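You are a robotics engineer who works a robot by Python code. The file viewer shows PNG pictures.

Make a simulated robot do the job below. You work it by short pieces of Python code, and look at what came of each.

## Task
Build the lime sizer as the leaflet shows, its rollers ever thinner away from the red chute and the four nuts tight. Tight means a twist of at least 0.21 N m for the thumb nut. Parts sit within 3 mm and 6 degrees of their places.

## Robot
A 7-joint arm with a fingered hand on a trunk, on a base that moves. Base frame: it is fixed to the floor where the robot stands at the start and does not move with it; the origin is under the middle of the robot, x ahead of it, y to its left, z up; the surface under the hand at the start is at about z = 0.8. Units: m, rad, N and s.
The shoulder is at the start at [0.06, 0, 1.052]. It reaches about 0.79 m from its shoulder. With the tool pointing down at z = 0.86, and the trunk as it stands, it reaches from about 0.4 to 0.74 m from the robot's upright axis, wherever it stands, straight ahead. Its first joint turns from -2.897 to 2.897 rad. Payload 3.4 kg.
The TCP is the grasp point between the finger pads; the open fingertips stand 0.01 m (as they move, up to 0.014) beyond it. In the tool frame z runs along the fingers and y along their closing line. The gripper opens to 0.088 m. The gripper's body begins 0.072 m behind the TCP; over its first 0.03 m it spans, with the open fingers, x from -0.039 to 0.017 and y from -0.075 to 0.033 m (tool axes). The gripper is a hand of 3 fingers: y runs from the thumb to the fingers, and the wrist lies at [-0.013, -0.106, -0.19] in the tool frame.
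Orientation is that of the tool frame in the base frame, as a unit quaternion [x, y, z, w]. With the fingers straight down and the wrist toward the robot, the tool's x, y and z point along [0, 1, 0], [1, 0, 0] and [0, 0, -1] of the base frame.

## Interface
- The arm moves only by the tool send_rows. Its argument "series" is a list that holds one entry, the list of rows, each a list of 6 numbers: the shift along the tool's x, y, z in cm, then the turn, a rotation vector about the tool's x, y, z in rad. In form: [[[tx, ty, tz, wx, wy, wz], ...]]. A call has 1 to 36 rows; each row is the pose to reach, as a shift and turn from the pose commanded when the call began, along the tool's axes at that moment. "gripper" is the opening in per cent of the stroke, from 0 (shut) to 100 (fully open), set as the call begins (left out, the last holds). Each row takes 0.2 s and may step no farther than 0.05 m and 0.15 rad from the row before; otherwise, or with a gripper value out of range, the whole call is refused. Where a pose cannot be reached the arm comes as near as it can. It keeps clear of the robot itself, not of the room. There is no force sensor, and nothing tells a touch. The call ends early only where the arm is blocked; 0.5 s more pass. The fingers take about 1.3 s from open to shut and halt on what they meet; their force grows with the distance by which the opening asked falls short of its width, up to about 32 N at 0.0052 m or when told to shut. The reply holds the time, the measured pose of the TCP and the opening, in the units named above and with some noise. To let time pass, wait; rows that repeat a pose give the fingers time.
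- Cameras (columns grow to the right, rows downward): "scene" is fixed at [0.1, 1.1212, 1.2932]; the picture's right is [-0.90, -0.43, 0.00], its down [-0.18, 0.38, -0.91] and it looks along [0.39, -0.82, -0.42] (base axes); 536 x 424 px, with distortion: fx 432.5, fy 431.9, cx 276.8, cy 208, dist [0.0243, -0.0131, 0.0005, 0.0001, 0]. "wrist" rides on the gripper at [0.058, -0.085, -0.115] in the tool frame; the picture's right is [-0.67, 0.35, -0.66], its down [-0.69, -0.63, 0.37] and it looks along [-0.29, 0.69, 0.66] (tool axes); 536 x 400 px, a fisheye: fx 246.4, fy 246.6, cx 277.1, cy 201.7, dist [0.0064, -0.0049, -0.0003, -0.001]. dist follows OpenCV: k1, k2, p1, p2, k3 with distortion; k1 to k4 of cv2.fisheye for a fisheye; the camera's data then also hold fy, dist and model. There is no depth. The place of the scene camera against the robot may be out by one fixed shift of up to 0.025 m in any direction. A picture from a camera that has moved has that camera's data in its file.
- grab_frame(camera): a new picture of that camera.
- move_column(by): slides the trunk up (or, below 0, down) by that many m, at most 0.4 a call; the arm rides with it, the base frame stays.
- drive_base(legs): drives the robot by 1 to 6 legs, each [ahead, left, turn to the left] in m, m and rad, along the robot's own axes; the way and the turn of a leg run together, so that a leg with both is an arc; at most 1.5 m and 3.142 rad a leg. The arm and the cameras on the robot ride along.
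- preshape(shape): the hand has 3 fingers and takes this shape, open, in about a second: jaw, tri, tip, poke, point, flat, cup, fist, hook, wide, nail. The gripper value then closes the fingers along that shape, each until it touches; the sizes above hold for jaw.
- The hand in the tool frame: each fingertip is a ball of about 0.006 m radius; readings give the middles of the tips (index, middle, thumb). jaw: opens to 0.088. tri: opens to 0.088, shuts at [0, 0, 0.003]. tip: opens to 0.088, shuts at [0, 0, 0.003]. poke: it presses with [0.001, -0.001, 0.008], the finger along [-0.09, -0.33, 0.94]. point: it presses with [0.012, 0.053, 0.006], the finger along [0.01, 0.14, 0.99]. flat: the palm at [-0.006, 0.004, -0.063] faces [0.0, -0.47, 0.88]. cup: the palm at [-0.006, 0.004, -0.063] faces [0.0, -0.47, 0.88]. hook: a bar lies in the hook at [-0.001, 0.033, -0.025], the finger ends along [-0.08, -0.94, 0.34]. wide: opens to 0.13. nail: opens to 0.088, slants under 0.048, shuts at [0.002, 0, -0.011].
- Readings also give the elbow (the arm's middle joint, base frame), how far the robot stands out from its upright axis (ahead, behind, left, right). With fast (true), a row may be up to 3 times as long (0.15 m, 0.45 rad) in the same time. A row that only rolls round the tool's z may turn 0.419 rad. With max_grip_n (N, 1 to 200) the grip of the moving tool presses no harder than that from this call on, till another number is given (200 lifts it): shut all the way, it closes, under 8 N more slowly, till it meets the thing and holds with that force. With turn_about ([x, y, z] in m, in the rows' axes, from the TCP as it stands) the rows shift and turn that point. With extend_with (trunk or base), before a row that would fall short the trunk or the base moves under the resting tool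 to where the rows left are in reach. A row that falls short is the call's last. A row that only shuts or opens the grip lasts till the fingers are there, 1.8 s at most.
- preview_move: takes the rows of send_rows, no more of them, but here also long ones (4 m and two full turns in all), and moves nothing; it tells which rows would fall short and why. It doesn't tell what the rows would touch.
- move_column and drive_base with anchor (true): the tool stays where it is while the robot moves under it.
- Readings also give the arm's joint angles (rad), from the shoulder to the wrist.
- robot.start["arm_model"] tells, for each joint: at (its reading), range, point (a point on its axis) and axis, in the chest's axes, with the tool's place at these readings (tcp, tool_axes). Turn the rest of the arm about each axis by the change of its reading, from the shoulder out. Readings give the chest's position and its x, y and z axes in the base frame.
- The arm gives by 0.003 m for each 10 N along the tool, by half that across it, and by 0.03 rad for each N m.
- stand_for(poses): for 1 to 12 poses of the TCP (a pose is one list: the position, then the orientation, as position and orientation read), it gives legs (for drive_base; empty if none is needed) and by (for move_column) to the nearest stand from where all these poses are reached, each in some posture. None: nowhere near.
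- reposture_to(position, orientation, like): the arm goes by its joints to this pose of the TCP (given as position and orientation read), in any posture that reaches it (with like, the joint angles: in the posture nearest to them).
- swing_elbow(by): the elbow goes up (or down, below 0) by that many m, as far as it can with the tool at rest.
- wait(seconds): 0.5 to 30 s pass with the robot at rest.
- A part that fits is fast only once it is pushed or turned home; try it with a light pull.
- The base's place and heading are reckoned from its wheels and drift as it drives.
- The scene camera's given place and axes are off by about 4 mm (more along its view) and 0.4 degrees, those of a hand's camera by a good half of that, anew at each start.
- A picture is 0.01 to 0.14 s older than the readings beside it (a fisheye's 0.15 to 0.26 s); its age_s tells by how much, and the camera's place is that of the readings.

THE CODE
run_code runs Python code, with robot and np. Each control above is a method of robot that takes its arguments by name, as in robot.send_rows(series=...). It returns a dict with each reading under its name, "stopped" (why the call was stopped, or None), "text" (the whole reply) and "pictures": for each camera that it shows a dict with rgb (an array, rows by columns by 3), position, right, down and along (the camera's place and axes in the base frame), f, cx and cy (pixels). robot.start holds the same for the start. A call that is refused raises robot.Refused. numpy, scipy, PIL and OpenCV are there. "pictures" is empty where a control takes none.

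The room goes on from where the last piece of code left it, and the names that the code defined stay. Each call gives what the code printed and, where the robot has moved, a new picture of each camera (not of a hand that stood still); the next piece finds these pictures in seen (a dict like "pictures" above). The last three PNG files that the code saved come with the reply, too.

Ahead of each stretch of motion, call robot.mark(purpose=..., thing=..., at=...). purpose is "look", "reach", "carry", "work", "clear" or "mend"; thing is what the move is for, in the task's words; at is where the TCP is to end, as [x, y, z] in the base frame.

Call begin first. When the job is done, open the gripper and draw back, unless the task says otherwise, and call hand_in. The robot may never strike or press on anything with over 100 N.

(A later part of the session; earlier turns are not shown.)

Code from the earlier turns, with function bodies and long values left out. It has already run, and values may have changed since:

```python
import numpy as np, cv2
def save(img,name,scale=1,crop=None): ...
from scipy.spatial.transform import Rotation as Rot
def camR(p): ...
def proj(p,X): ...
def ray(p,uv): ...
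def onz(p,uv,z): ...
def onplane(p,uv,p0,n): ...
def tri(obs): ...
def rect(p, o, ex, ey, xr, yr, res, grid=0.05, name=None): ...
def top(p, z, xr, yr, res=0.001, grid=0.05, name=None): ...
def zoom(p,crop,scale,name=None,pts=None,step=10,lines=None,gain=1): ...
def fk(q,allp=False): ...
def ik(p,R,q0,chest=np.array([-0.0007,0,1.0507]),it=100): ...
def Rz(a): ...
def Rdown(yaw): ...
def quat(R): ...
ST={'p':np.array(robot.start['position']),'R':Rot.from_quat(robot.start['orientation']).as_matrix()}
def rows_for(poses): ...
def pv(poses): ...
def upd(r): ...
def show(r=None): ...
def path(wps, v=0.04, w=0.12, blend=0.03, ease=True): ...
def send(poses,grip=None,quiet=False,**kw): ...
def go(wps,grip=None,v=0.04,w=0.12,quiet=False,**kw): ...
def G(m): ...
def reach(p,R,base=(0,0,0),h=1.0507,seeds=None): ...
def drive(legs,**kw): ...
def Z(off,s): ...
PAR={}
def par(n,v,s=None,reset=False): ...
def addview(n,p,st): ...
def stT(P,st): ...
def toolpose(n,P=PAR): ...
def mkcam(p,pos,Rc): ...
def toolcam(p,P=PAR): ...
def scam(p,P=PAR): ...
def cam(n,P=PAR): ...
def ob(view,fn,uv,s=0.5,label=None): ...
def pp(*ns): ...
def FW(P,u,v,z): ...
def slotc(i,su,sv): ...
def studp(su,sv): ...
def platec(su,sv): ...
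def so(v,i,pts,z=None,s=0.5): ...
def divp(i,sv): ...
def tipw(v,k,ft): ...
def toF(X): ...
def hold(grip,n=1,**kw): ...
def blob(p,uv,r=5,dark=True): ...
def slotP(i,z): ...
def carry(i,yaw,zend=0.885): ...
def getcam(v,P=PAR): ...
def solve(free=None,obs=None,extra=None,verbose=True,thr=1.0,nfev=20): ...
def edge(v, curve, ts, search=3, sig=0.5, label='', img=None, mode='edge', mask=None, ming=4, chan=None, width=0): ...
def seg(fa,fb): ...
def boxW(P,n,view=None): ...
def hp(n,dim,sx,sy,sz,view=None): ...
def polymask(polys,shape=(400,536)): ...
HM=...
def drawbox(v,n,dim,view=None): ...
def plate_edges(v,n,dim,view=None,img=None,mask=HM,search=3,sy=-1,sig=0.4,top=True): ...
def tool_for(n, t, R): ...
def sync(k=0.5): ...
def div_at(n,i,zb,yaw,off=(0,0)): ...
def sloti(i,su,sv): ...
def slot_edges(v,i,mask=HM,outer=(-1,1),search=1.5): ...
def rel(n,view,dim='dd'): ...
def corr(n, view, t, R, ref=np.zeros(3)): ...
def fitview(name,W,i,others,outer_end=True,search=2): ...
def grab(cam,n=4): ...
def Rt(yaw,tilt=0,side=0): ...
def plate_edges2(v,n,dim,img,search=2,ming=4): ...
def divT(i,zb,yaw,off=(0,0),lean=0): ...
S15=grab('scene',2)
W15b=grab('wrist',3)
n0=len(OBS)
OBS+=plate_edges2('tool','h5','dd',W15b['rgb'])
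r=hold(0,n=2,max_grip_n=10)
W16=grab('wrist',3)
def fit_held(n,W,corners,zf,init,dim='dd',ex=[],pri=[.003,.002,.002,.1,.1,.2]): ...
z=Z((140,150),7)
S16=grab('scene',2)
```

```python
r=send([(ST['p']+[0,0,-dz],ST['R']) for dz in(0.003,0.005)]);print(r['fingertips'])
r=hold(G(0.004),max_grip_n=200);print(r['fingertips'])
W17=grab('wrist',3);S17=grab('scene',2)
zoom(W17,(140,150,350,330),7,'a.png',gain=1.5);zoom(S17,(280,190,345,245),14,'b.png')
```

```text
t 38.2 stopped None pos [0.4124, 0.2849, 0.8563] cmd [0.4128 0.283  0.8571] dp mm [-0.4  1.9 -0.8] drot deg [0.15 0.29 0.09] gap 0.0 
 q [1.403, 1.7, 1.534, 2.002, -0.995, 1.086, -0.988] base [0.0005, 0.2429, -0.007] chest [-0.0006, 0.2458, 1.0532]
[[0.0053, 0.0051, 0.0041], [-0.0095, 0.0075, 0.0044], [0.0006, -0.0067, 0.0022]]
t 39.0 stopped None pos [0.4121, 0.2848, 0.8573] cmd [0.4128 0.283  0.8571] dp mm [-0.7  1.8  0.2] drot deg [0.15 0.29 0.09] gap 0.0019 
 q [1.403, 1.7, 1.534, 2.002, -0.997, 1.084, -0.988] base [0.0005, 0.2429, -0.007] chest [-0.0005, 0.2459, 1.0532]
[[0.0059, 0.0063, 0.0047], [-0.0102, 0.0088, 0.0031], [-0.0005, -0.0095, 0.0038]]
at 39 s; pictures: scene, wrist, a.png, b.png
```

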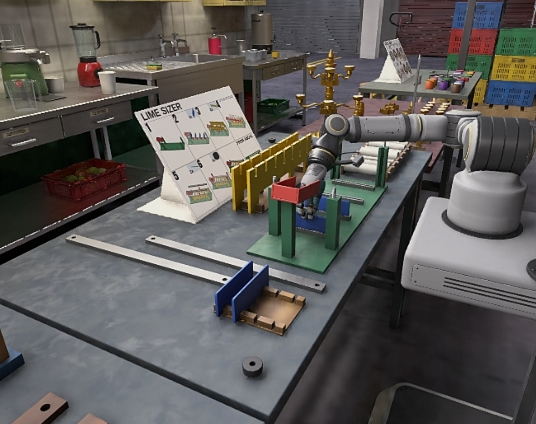

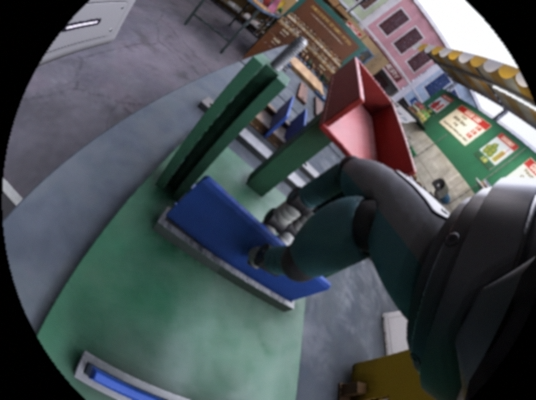

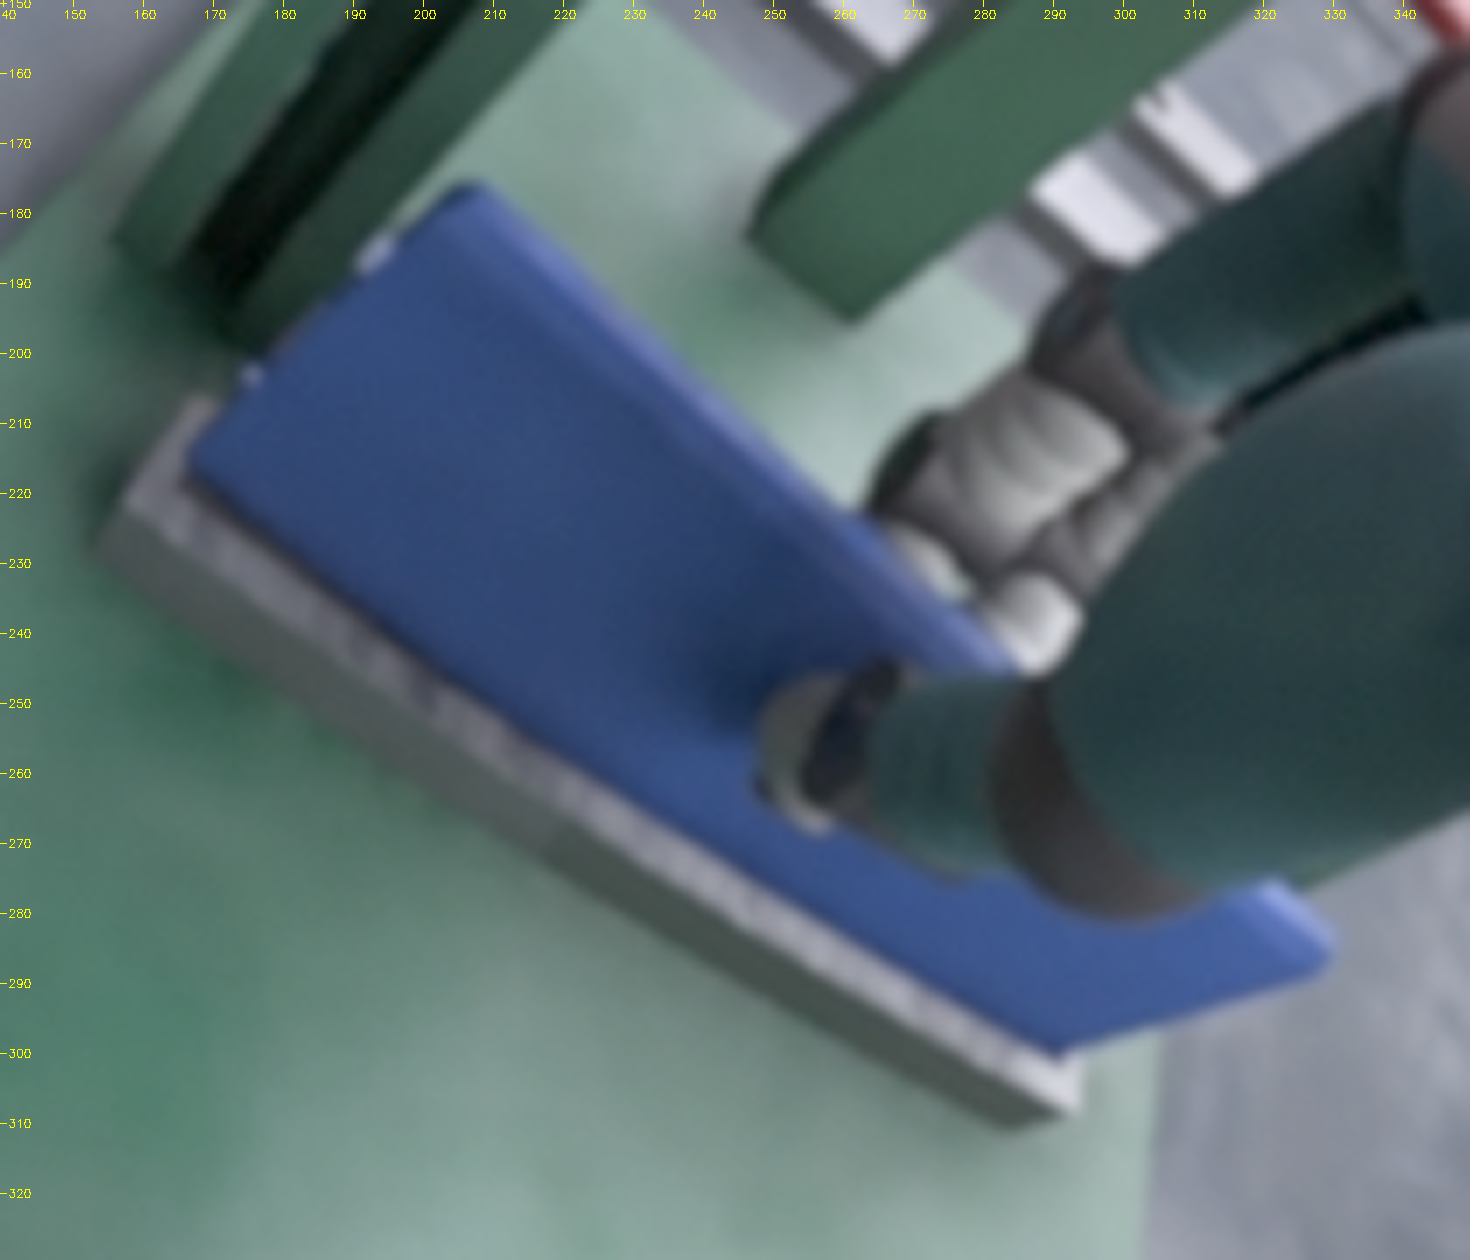

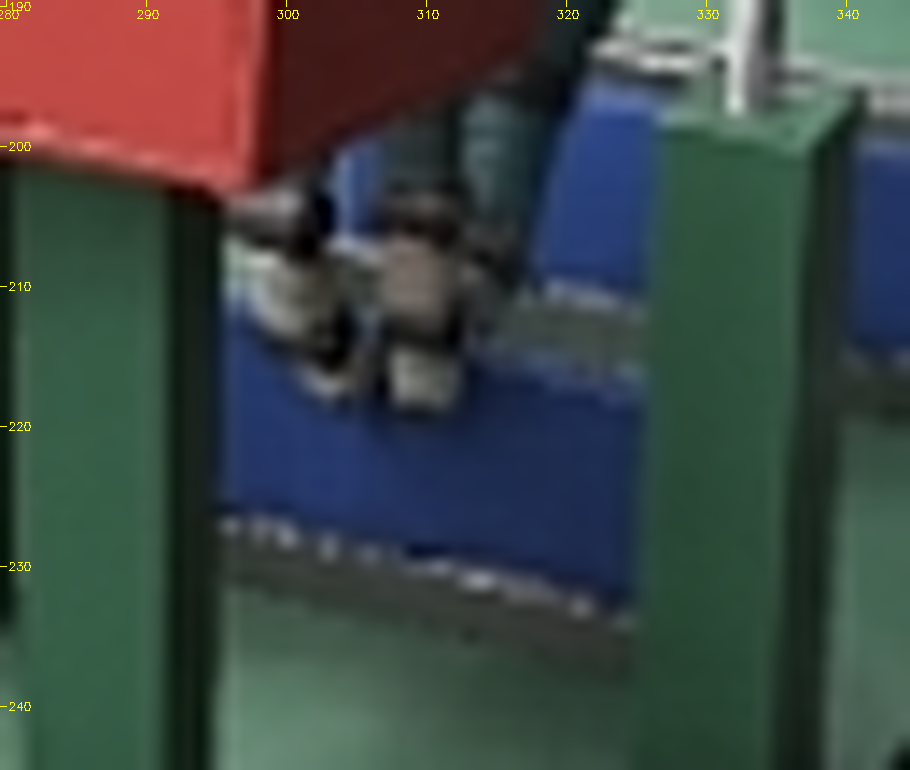

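```python
W17=grab('wrist',3);addview('W17',W17,1)
z=Z((140,150),7);O=[]
n0=len(OBS)
ob('W17',slotc(1,-1,-1),z(120,503),.8);ob('W17',slotc(1,1,-1),z(1080,1113),.8);ob('W17',slotc(1,-1,1),z(195,392),.8);ob('W17','bB1',z(1160,103),.5)
solve(['v_W17'],OBS[n0:],[]);del OBS[n0:]
fit_held('h7',W17,{(-1,-1,1):(1060,1060),(1,-1,1):(183,462),(1,0,0):(470,180),(-1,0,0):(1337,955)},z,[0,0.002,-0.005,.2,0,-.1],pri=[.003,.003,.005,.1,.1,.1])
print(rel('h7','W17'))
zoom(W17,(140,150,350,330),7,'a.png',lines=drawbox('tool','h7','dd'),gain=1.5)
S17=grab('scene',2);zoom(S17,(280,190,345,245),14,'b.png',lines=drawbox('S','h7','dd','W17'))
```

```text
rms 0.799
   W17 None [293.9 308.6] [-1.7  0.2]
   W17 bB1 [305.3 164.3] [-0.8 -0.7]
rms 1.131
   tool (-1, -1, 1) [291. 301.] [-5.1  0.3]
   tool (1, 0, 0) [206.7 175.3] [-3.7  0.3]
   tool (-1, 0, 0) [330.6 286. ] [ 2.6 -1.5]
h7 [-1.6471  1.9023 -9.3352] [ 9.0234  1.3449 -6.075 ] 4
[[ 0.0578  0.1609  0.8149]
 [-0.0625  0.1612  0.8217]
 [ 0.0605  0.1586  0.8622]
 [-0.0598  0.1588  0.8689]]
at 39 s; pictures: a.png, b.png
```

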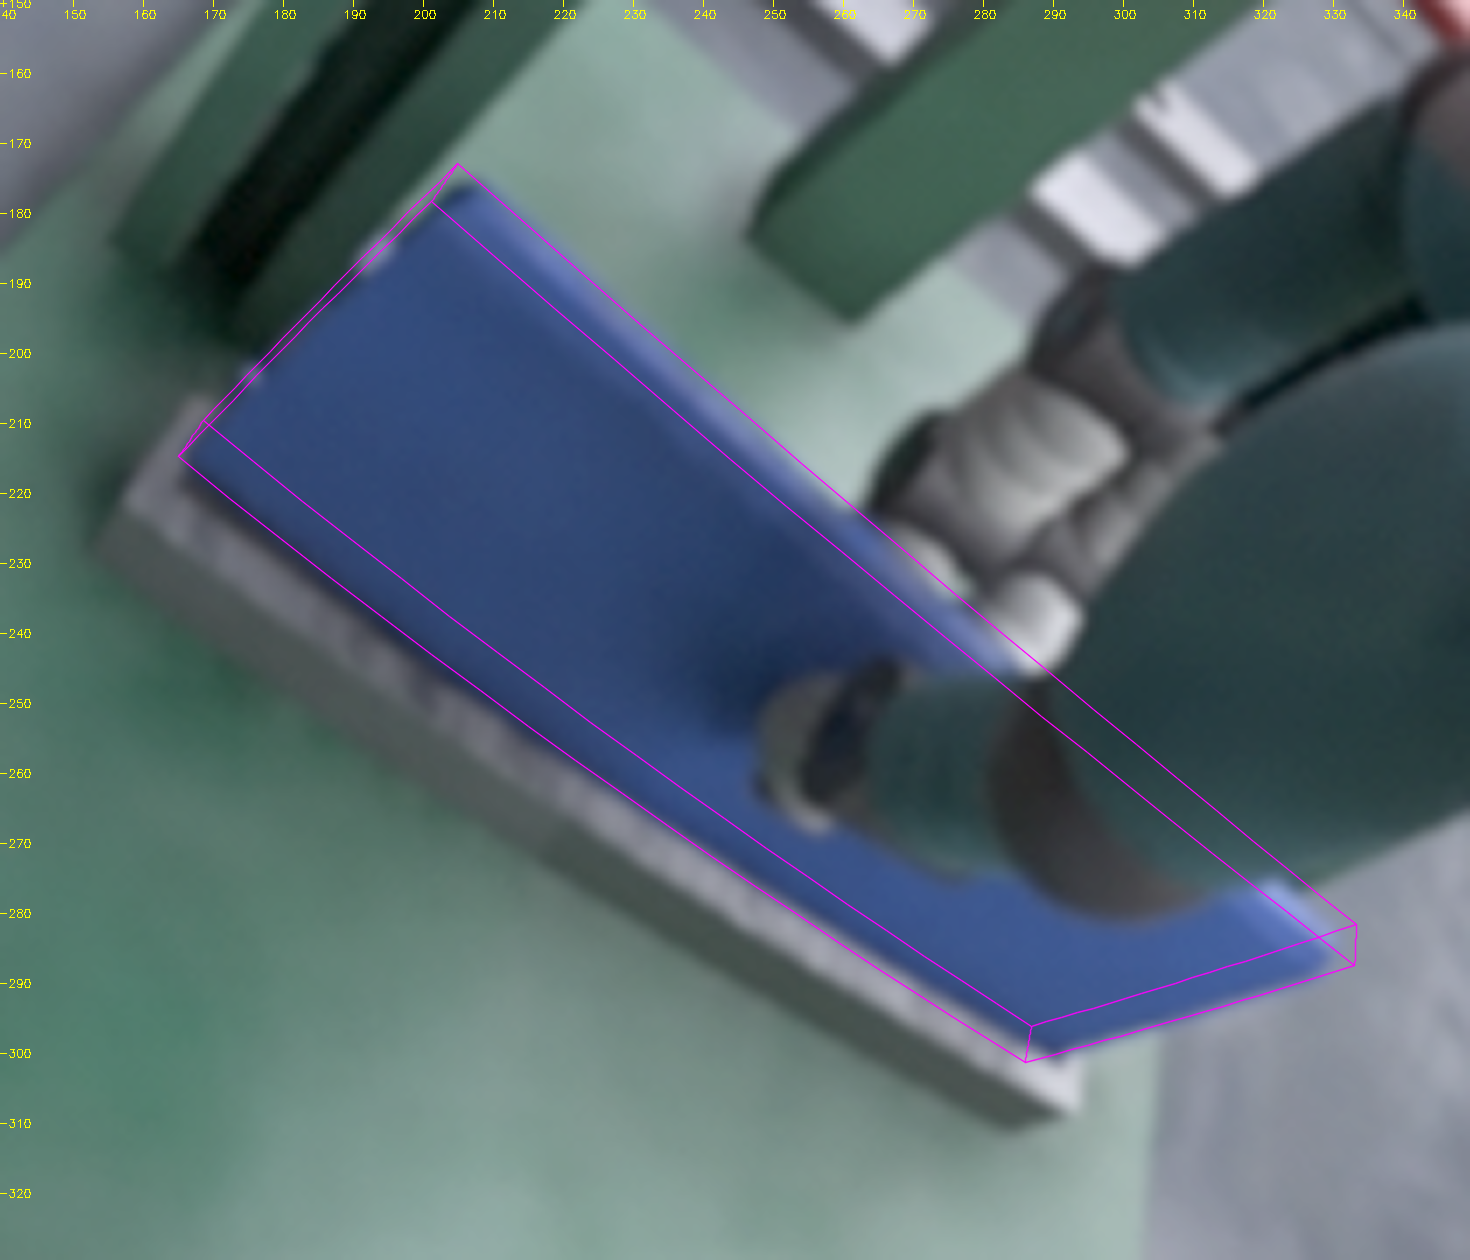

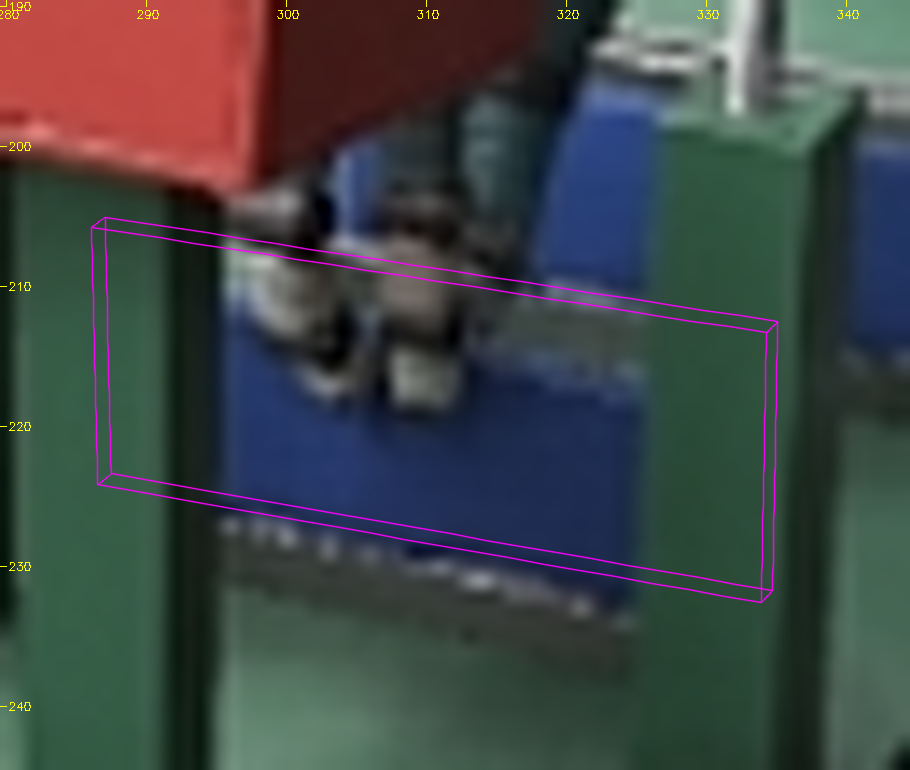

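```python
def seated(i,n='tmp'):
    t,R=divT(i,0.806,90);PAR[n]=np.r_[t,Rot.from_matrix(R).as_rotvec()];L=drawbox('S',n,'dd');del PAR[n];return L
zoom(S17,(280,190,360,245),14,'b.png',lines=seated(1)+seated(2),gain=1.4)
```

```text
at 39 s; pictures: b.png
```

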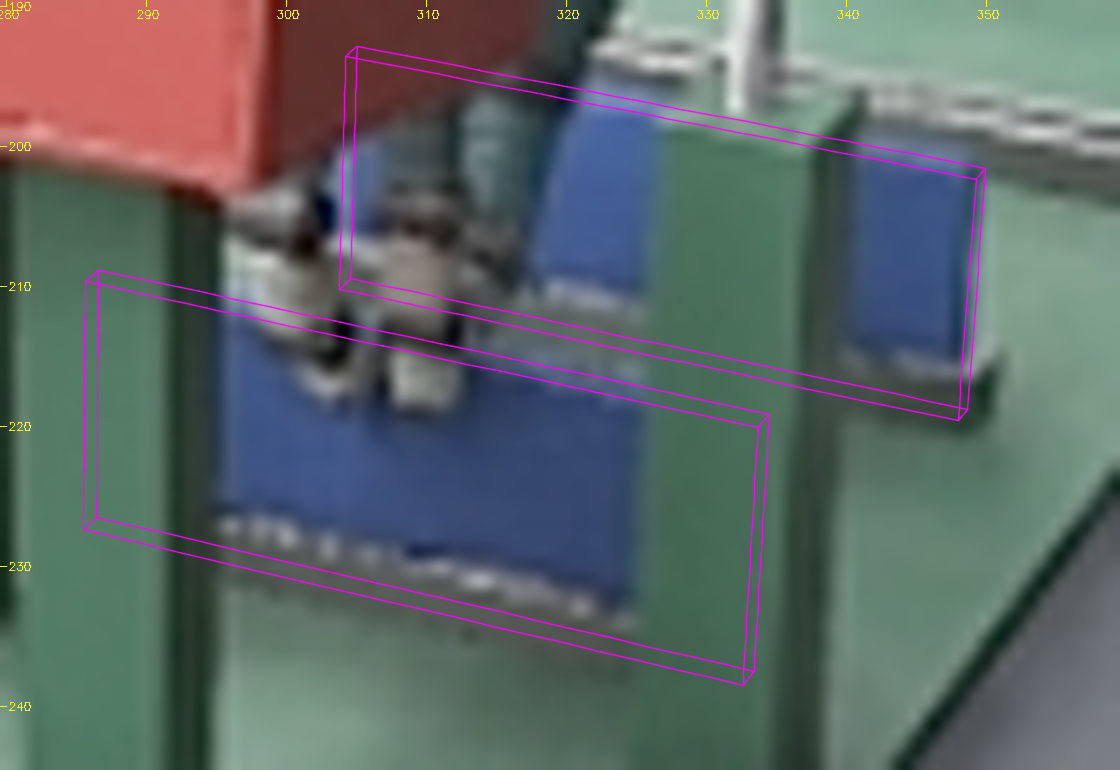

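```python
ev=Rz(PAR['F'][2])[:,1];eu=Rz(PAR['F'][2])[:,0];ez=np.array([0,0,1.])
p0=ST['p'].copy();R0=ST['R']
robot.mark(purpose='clear',thing='blue divider 2',at=(p0-0.03*ev+0.06*ez).tolist())
R1=R0@Rot.from_rotvec([-np.radians(4),0,0]).as_matrix()
r=send([(p0,R0),(p0+0.005*ez,R0@Rot.from_rotvec([-np.radians(2),0,0]).as_matrix()),(p0+0.011*ez-0.002*ev,R1),(p0+0.017*ez-0.014*ev,R1),(p0+0.03*ez-0.028*ev,R1),(p0+0.06*ez-0.032*ev,R1)],grip=G(0.015))
W18=grab('wrist',2)
d=PAR['d2'];g=np.array([d[0]+0.0005,d[1],0.8435])
robot.mark(purpose='reach',thing='blue divider 3',at=g.tolist())
p0=ST['p']
wp=[([p0[0],p0[1],1.0],Rt(88,10),.045),([0.41,0.31,1.04],Rt(70,6),.045),([0.41,0.47,1.04],Rt(30,4),.045),([g[0],g[1]-0.01,0.98],Rt(3,3),.045),(g+[0,0,0.035],Rt(0,3),.04),(g+[0,0,0.022],Rt(0,3),.015)]
ps=path(wp,w=0.14);print(pv(ps))
r=send(ps);print(r['elbow'])
W19=grab('wrist',2);S19=grab('scene',2)
zoom(S19,(205,170,365,345),7,'b.png',lines=seated(1)+seated(2));save(W18['rgb'],'a.png',2)
```

```text
t 41.1 stopped None pos [0.4107, 0.2508, 0.9157] cmd [0.4119 0.251  0.9171] dp mm [-1.2 -0.2 -1.4] drot deg [-0.04  0.14  0.01] gap 0.0148 
 q [1.471, 1.695, 1.681, 1.951, -0.86, 1.23, -1.028] base [0.0005, 0.2429, -0.007] chest [-0.0, 0.2438, 1.0549]
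every row is in reach
fingertips at the last pose, as now bent (base frame): [[0.422, 0.581, 0.863], [0.423, 0.565, 0.863], [0.395, 0.575, 0.861]]
t 45.3 stopped None pos [0.408, 0.5778, 0.8659] cmd [0.41   0.5739 0.8655] dp mm [-2.   3.9  0.4] drot deg [-0.12  0.08  0.06] gap 0.0148 
 q [1.44, -0.787, 2.22, 1.859, -0.012, 0.372, 1.103] base [0.0005, 0.2429, -0.007] chest [-0.0004, 0.2462, 1.0506]
[0.0617, 0.4454, 1.2219]
at 45 s; pictures: scene, wrist, b.png, a.png
```

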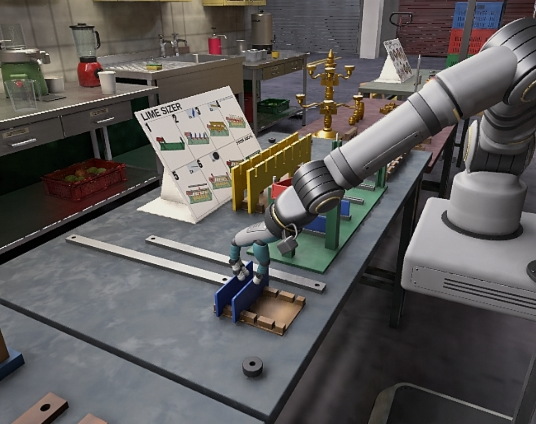

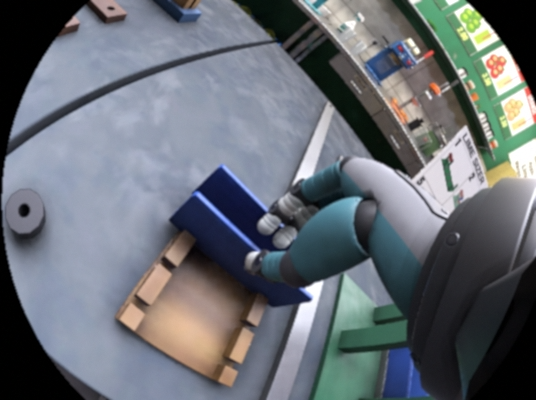

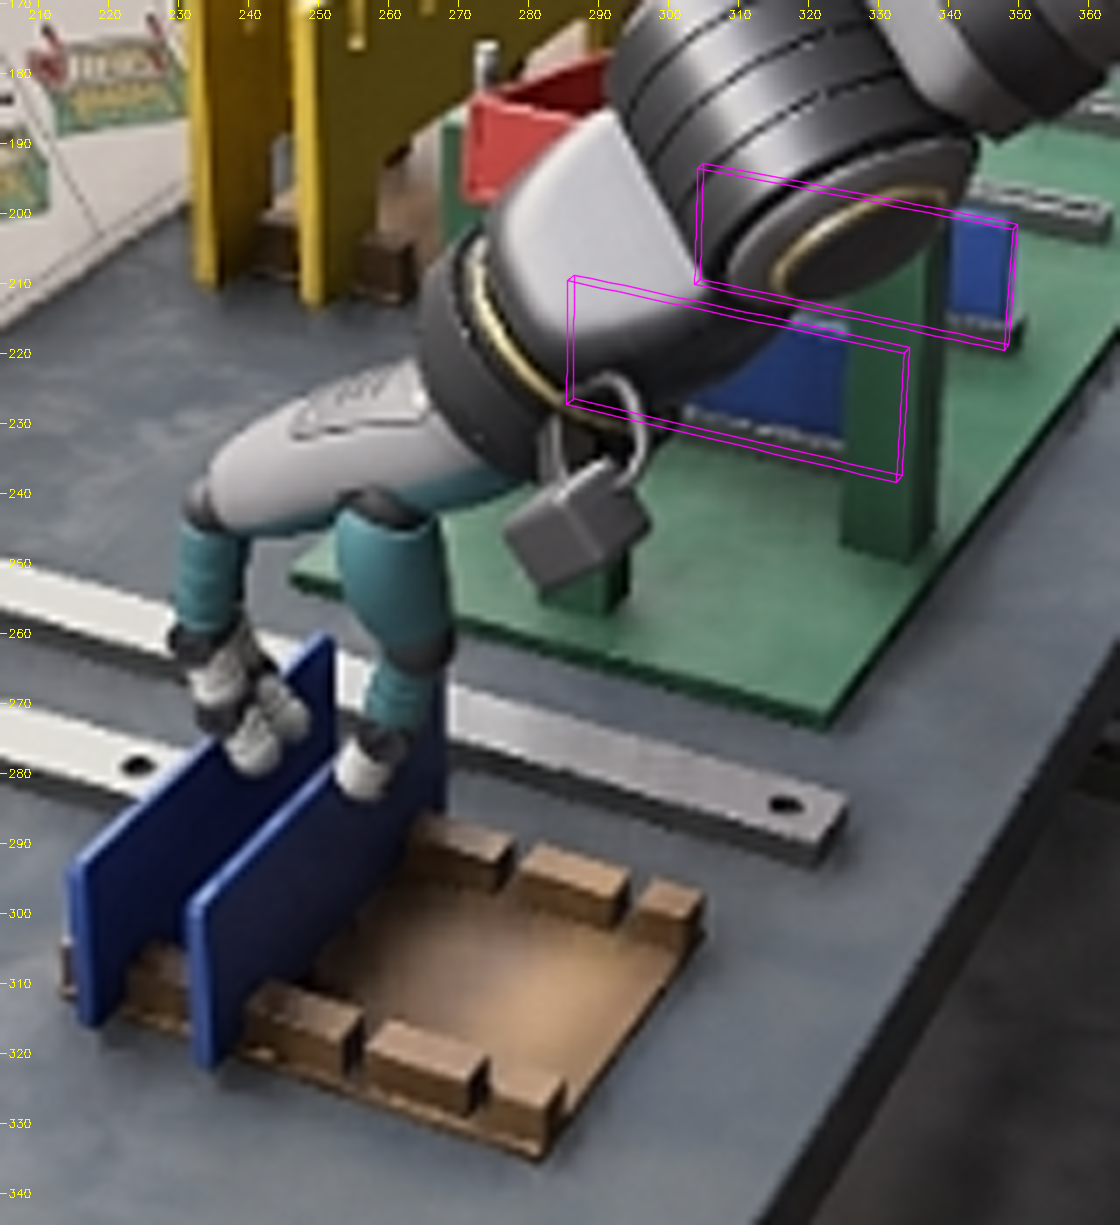

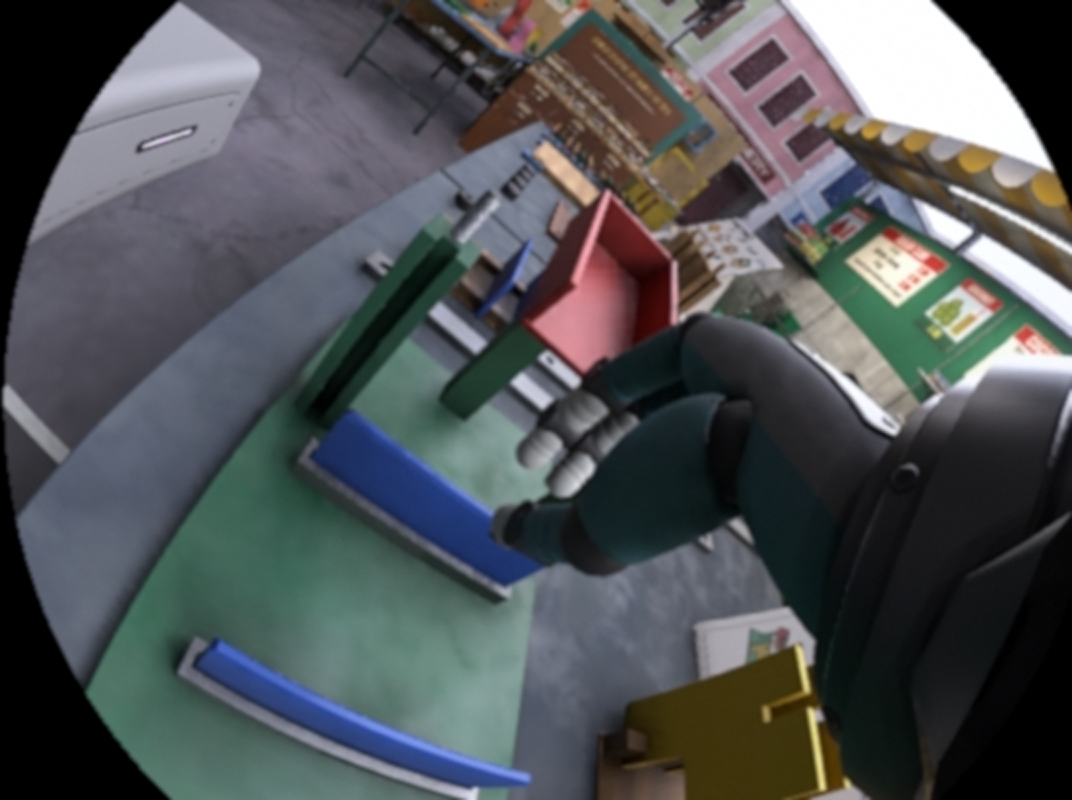

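```python
sync(0.7)
r=go([(g+[0,0,0.010],None,.012),(g,None,.008)],ease=False)
r=hold(0,max_grip_n=25);print(r['fingertips'])
robot.mark(purpose='carry',thing='blue divider 3',at=slotP(3,0.85).tolist())
r=go([(ST['p']+[0,0,0.03],None,0.015),(ST['p']+[0,0,0.075],None,0.04)]);print(r['fingertips'])
W20=grab('wrist',2);S20=grab('scene',2)
zoom(W20,(150,150,350,320),7,'a.png',lines=drawbox('tool','h2','dd'));zoom(S20,(205,190,335,345),8,'b.png')
```

```text
t 46.5 stopped None pos [0.411, 0.5718, 0.8432] cmd [0.41   0.5739 0.8435] dp mm [ 1.  -2.1 -0.3] drot deg [-0.12  0.08  0.06] gap 0.0148 
 q [1.47, -0.838, 2.25, 1.869, 0.01, 0.314, 1.108] base [0.0005, 0.2429, -0.007] chest [-0.0004, 0.2463, 1.0506]
t 47.8 stopped None pos [0.4109, 0.5715, 0.8434] cmd [0.41   0.5739 0.8435] dp mm [ 0.9 -2.4 -0.1] drot deg [-0.04  0.33  0.23] gap 0.0002 
 q [1.47, -0.836, 2.25, 1.871, 0.01, 0.314, 1.107] base [0.0005, 0.2429, -0.007] chest [-0.0004, 0.2462, 1.0506]
[[0.0058, 0.0062, 0.003], [-0.0073, 0.0072, 0.0035], [0.0004, -0.0052, 0.0028]]
t 49.5 stopped None pos [0.4104, 0.5725, 0.9207] cmd [0.41   0.5739 0.9185] dp mm [ 0.4 -1.4  2.2] drot deg [-0.04  0.16  0.07] gap 0.0001 
 q [1.386, -0.644, 2.14, 1.861, -0.086, 0.48, 1.066] base [0.0005, 0.2429, -0.007] chest [-0.0003, 0.2462, 1.0508]
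[[0.0062, 0.0061, 0.003], [-0.0067, 0.0064, 0.0024], [0.0006, -0.0061, 0.0026]]
at 50 s; pictures: scene, wrist, a.png, b.png
```

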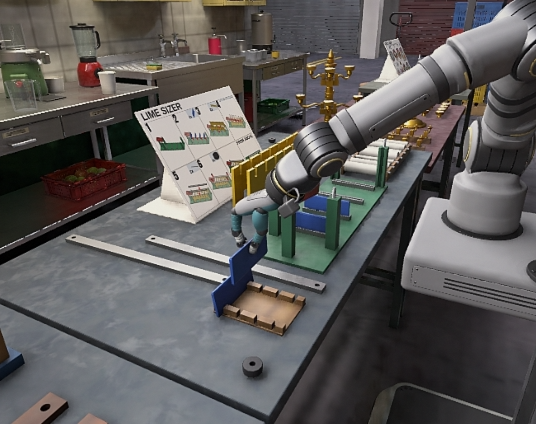

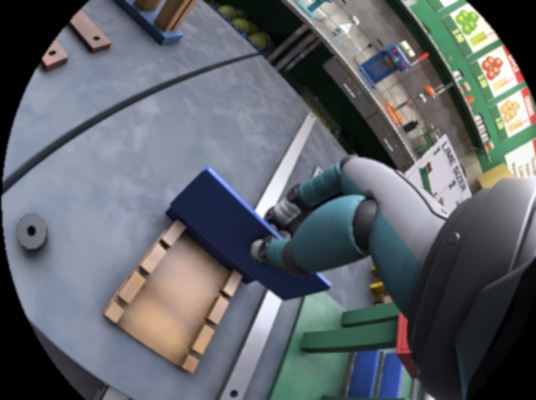

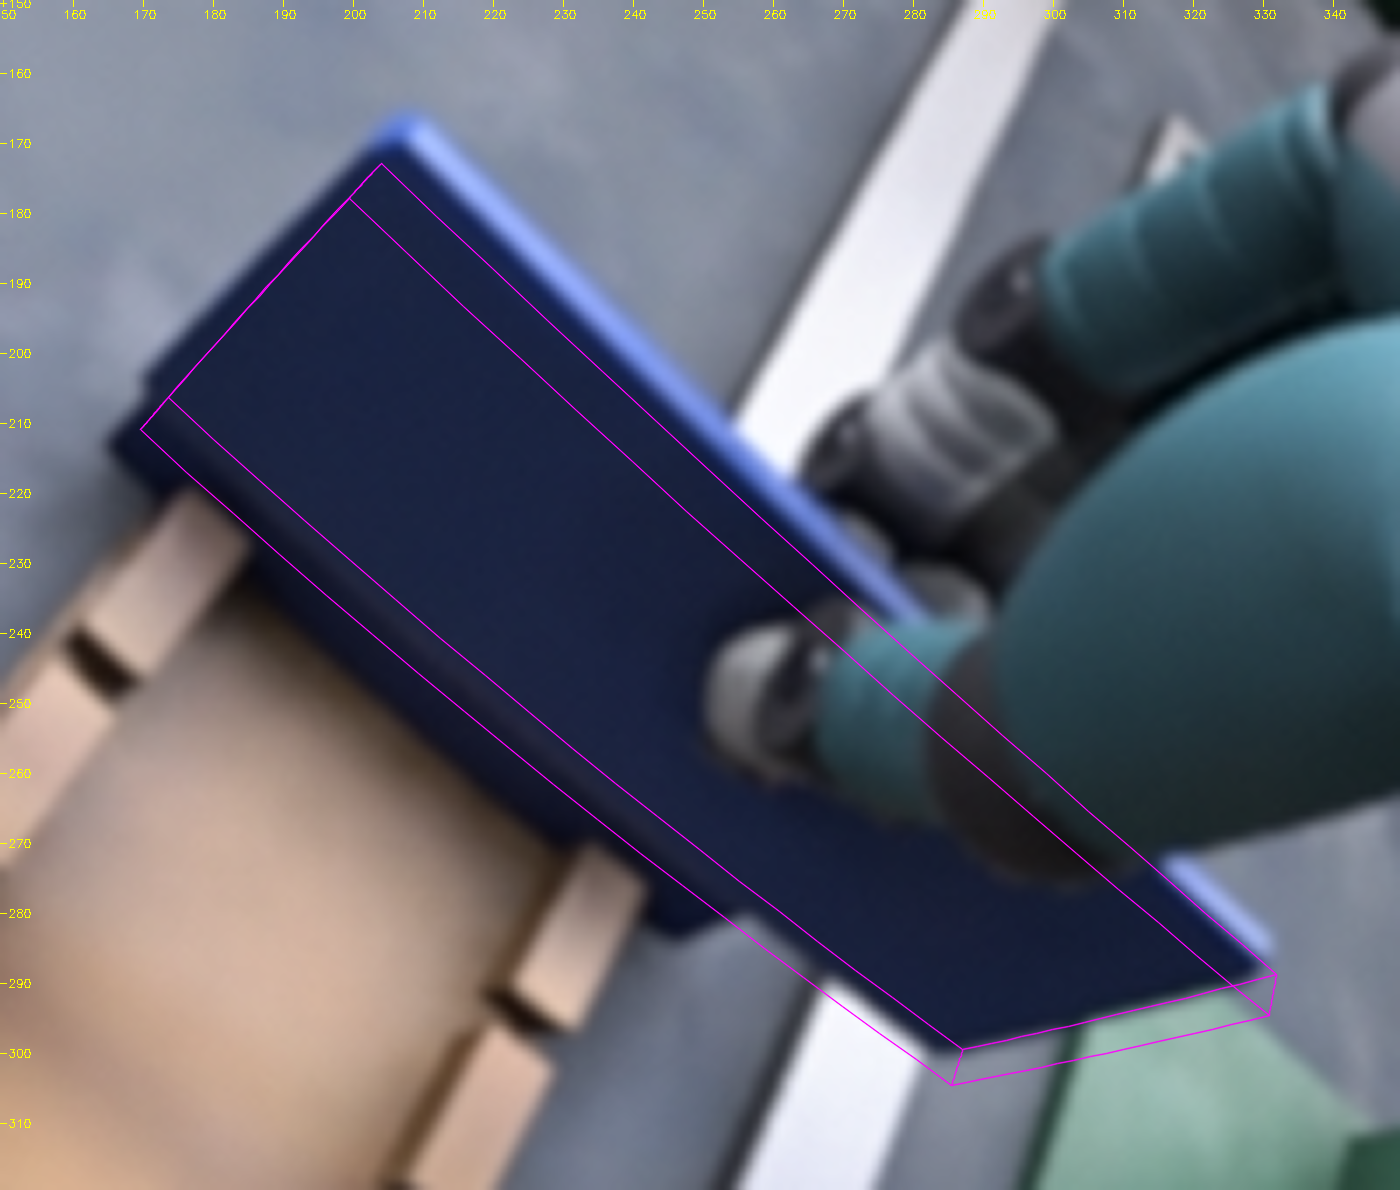

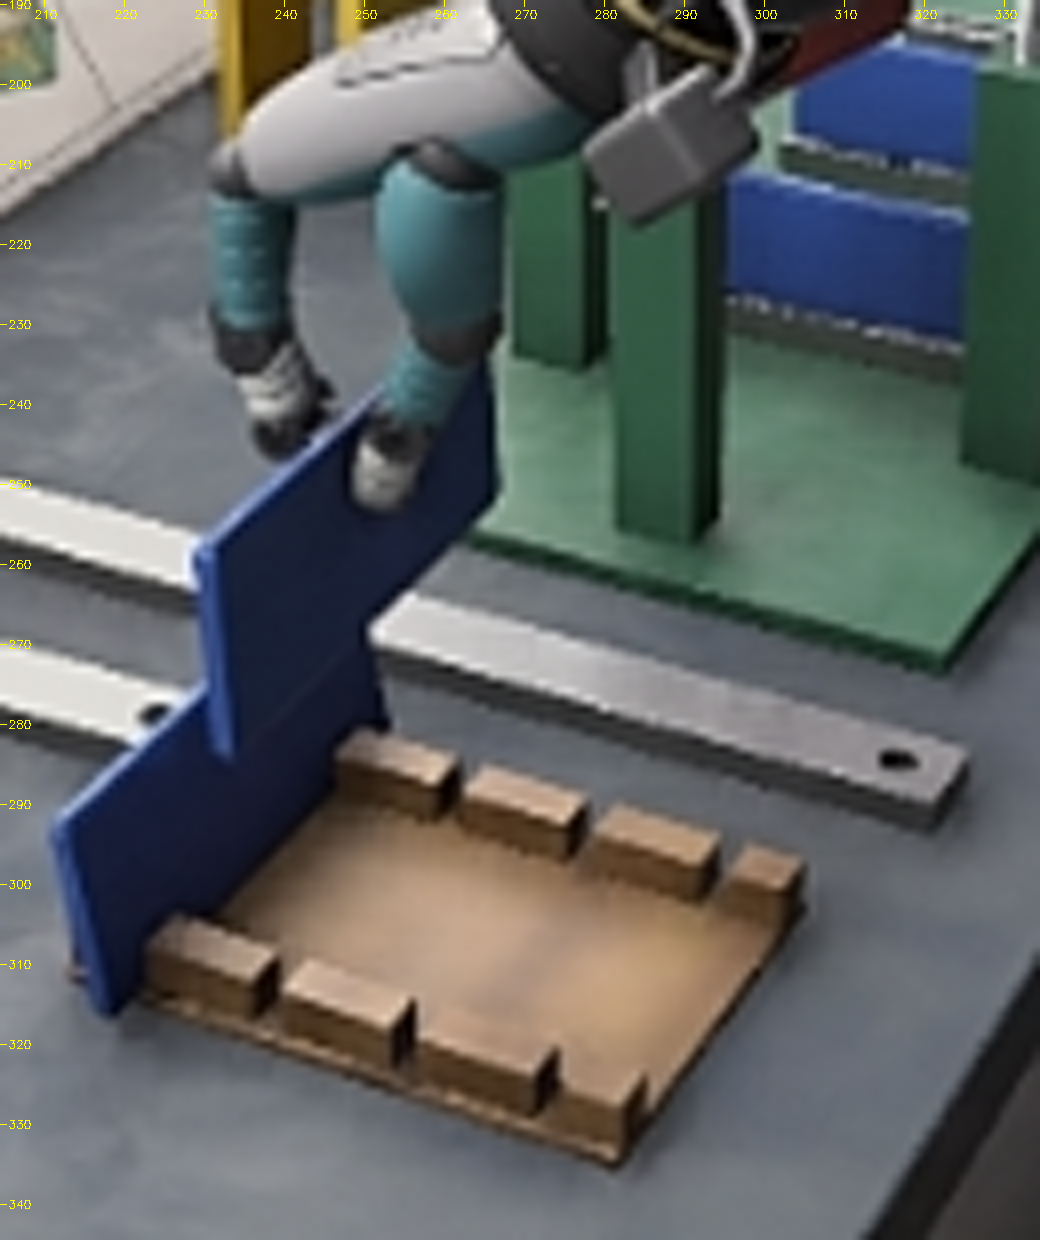

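```python
def plate_edges2(v,n,dim,img,search=2,ming=4):
    h=lambda *a:hp(n,dim,*a);E=[];ch=[-.5,-.5,1]
    E+=edge(v,seg(h(-1,1,0),h(1,1,0)),np.linspace(.04,.96,24),search,.8,'topfar',img,'edge',HM,ming=ming)
    E+=edge(v,seg(h(-1,-1,1),h(1,-1,1)),np.linspace(.04,.96,24),search,.4,'bot',img,'edge',HM,ming=ming)
    E+=edge(v,seg(h(1,-1,0),h(1,-1,1)),np.linspace(.15,.92,8),search,.4,'end+',img,'edge',HM,ming=ming)
    E+=edge(v,seg(h(-1,-1,0),h(-1,-1,1)),np.linspace(.15,.92,8),search,.4,'end-',img,'edge',HM,ming=ming)
    return E
z=Z((150,150),7)
fit_held('h8',W20,{(-1,-1,1):(938,1057),(1,-1,1):(141,385),(1,0,0):(398,117),(-1,0,0):(1277,957)},z,[0.001,0.001,-0.008,.1,0,0])
p,R=div_at('h8',3,0.8265,-90);print(p)
sync(0.5)
wp=[([0.41,0.56,1.0],Rt(-10,4),.045),([0.41,0.47,1.05],Rt(-30,4),.045),([p[0],p[1]+0.12,1.05],Rt(-80,4),.045),([p[0],p[1]+0.01,0.98],R,.045),(p+[0,0,0.02],R,.035),(p,R,.012)]
ps=path(wp,w=0.14);ps.append(ps[-1]);print(pv(ps))
q=ST['q'].copy()
for a,b in ps:
    q,e=ik(a,b,q,np.array([0,0.246,1.052]))
print(q,e,fk(q,True)[2][3]+[0,.246,1.052])
r=send(ps);print(r['elbow'],r['fingertips'])
W21=grab('wrist',3);S21=grab('scene',2)
zoom(W21,(130,130,360,340),6,'a.png',lines=drawbox('tool','h8','dd'));zoom(S21,(290,140,390,230),12,'b.png')
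```

```text
rms 0.47
h8 [ 0.2304  3.7254 -9.0898] [ 7.5051  1.7977 -2.2074] 4
[0.4064 0.0721 0.8644]
every row is in reach
fingertips at the last pose, as now bent (base frame): [[0.412, 0.064, 0.86], [0.4, 0.064, 0.861], [0.408, 0.076, 0.86]]
[ 2.3453 -0.7706  2.095   2.0828 -0.226   0.6202  1.7176] 1.9111330520506834e-07 [0.2174 0.3634 1.2272]
t 54.7 stopped None pos [0.4081, 0.0696, 0.8622] cmd [0.4064 0.0721 0.8644] dp mm [ 1.7 -2.5 -2.2] drot deg [-0.09  0.15 -0.13] gap 0.0001 
 q [2.342, -0.803, 2.082, 2.072, -0.176, 0.616, 1.677] base [0.0005, 0.2428, -0.007] chest [0.0013, 0.2453, 1.0522]
[0.2185, 0.3666, 1.2194] [[0.0062, 0.0061, 0.003], [-0.0085, 0.0054, 0.0027], [0.0006, -0.0061, 0.0026]]
at 55 s; pictures: scene, wrist, a.png, b.png
```

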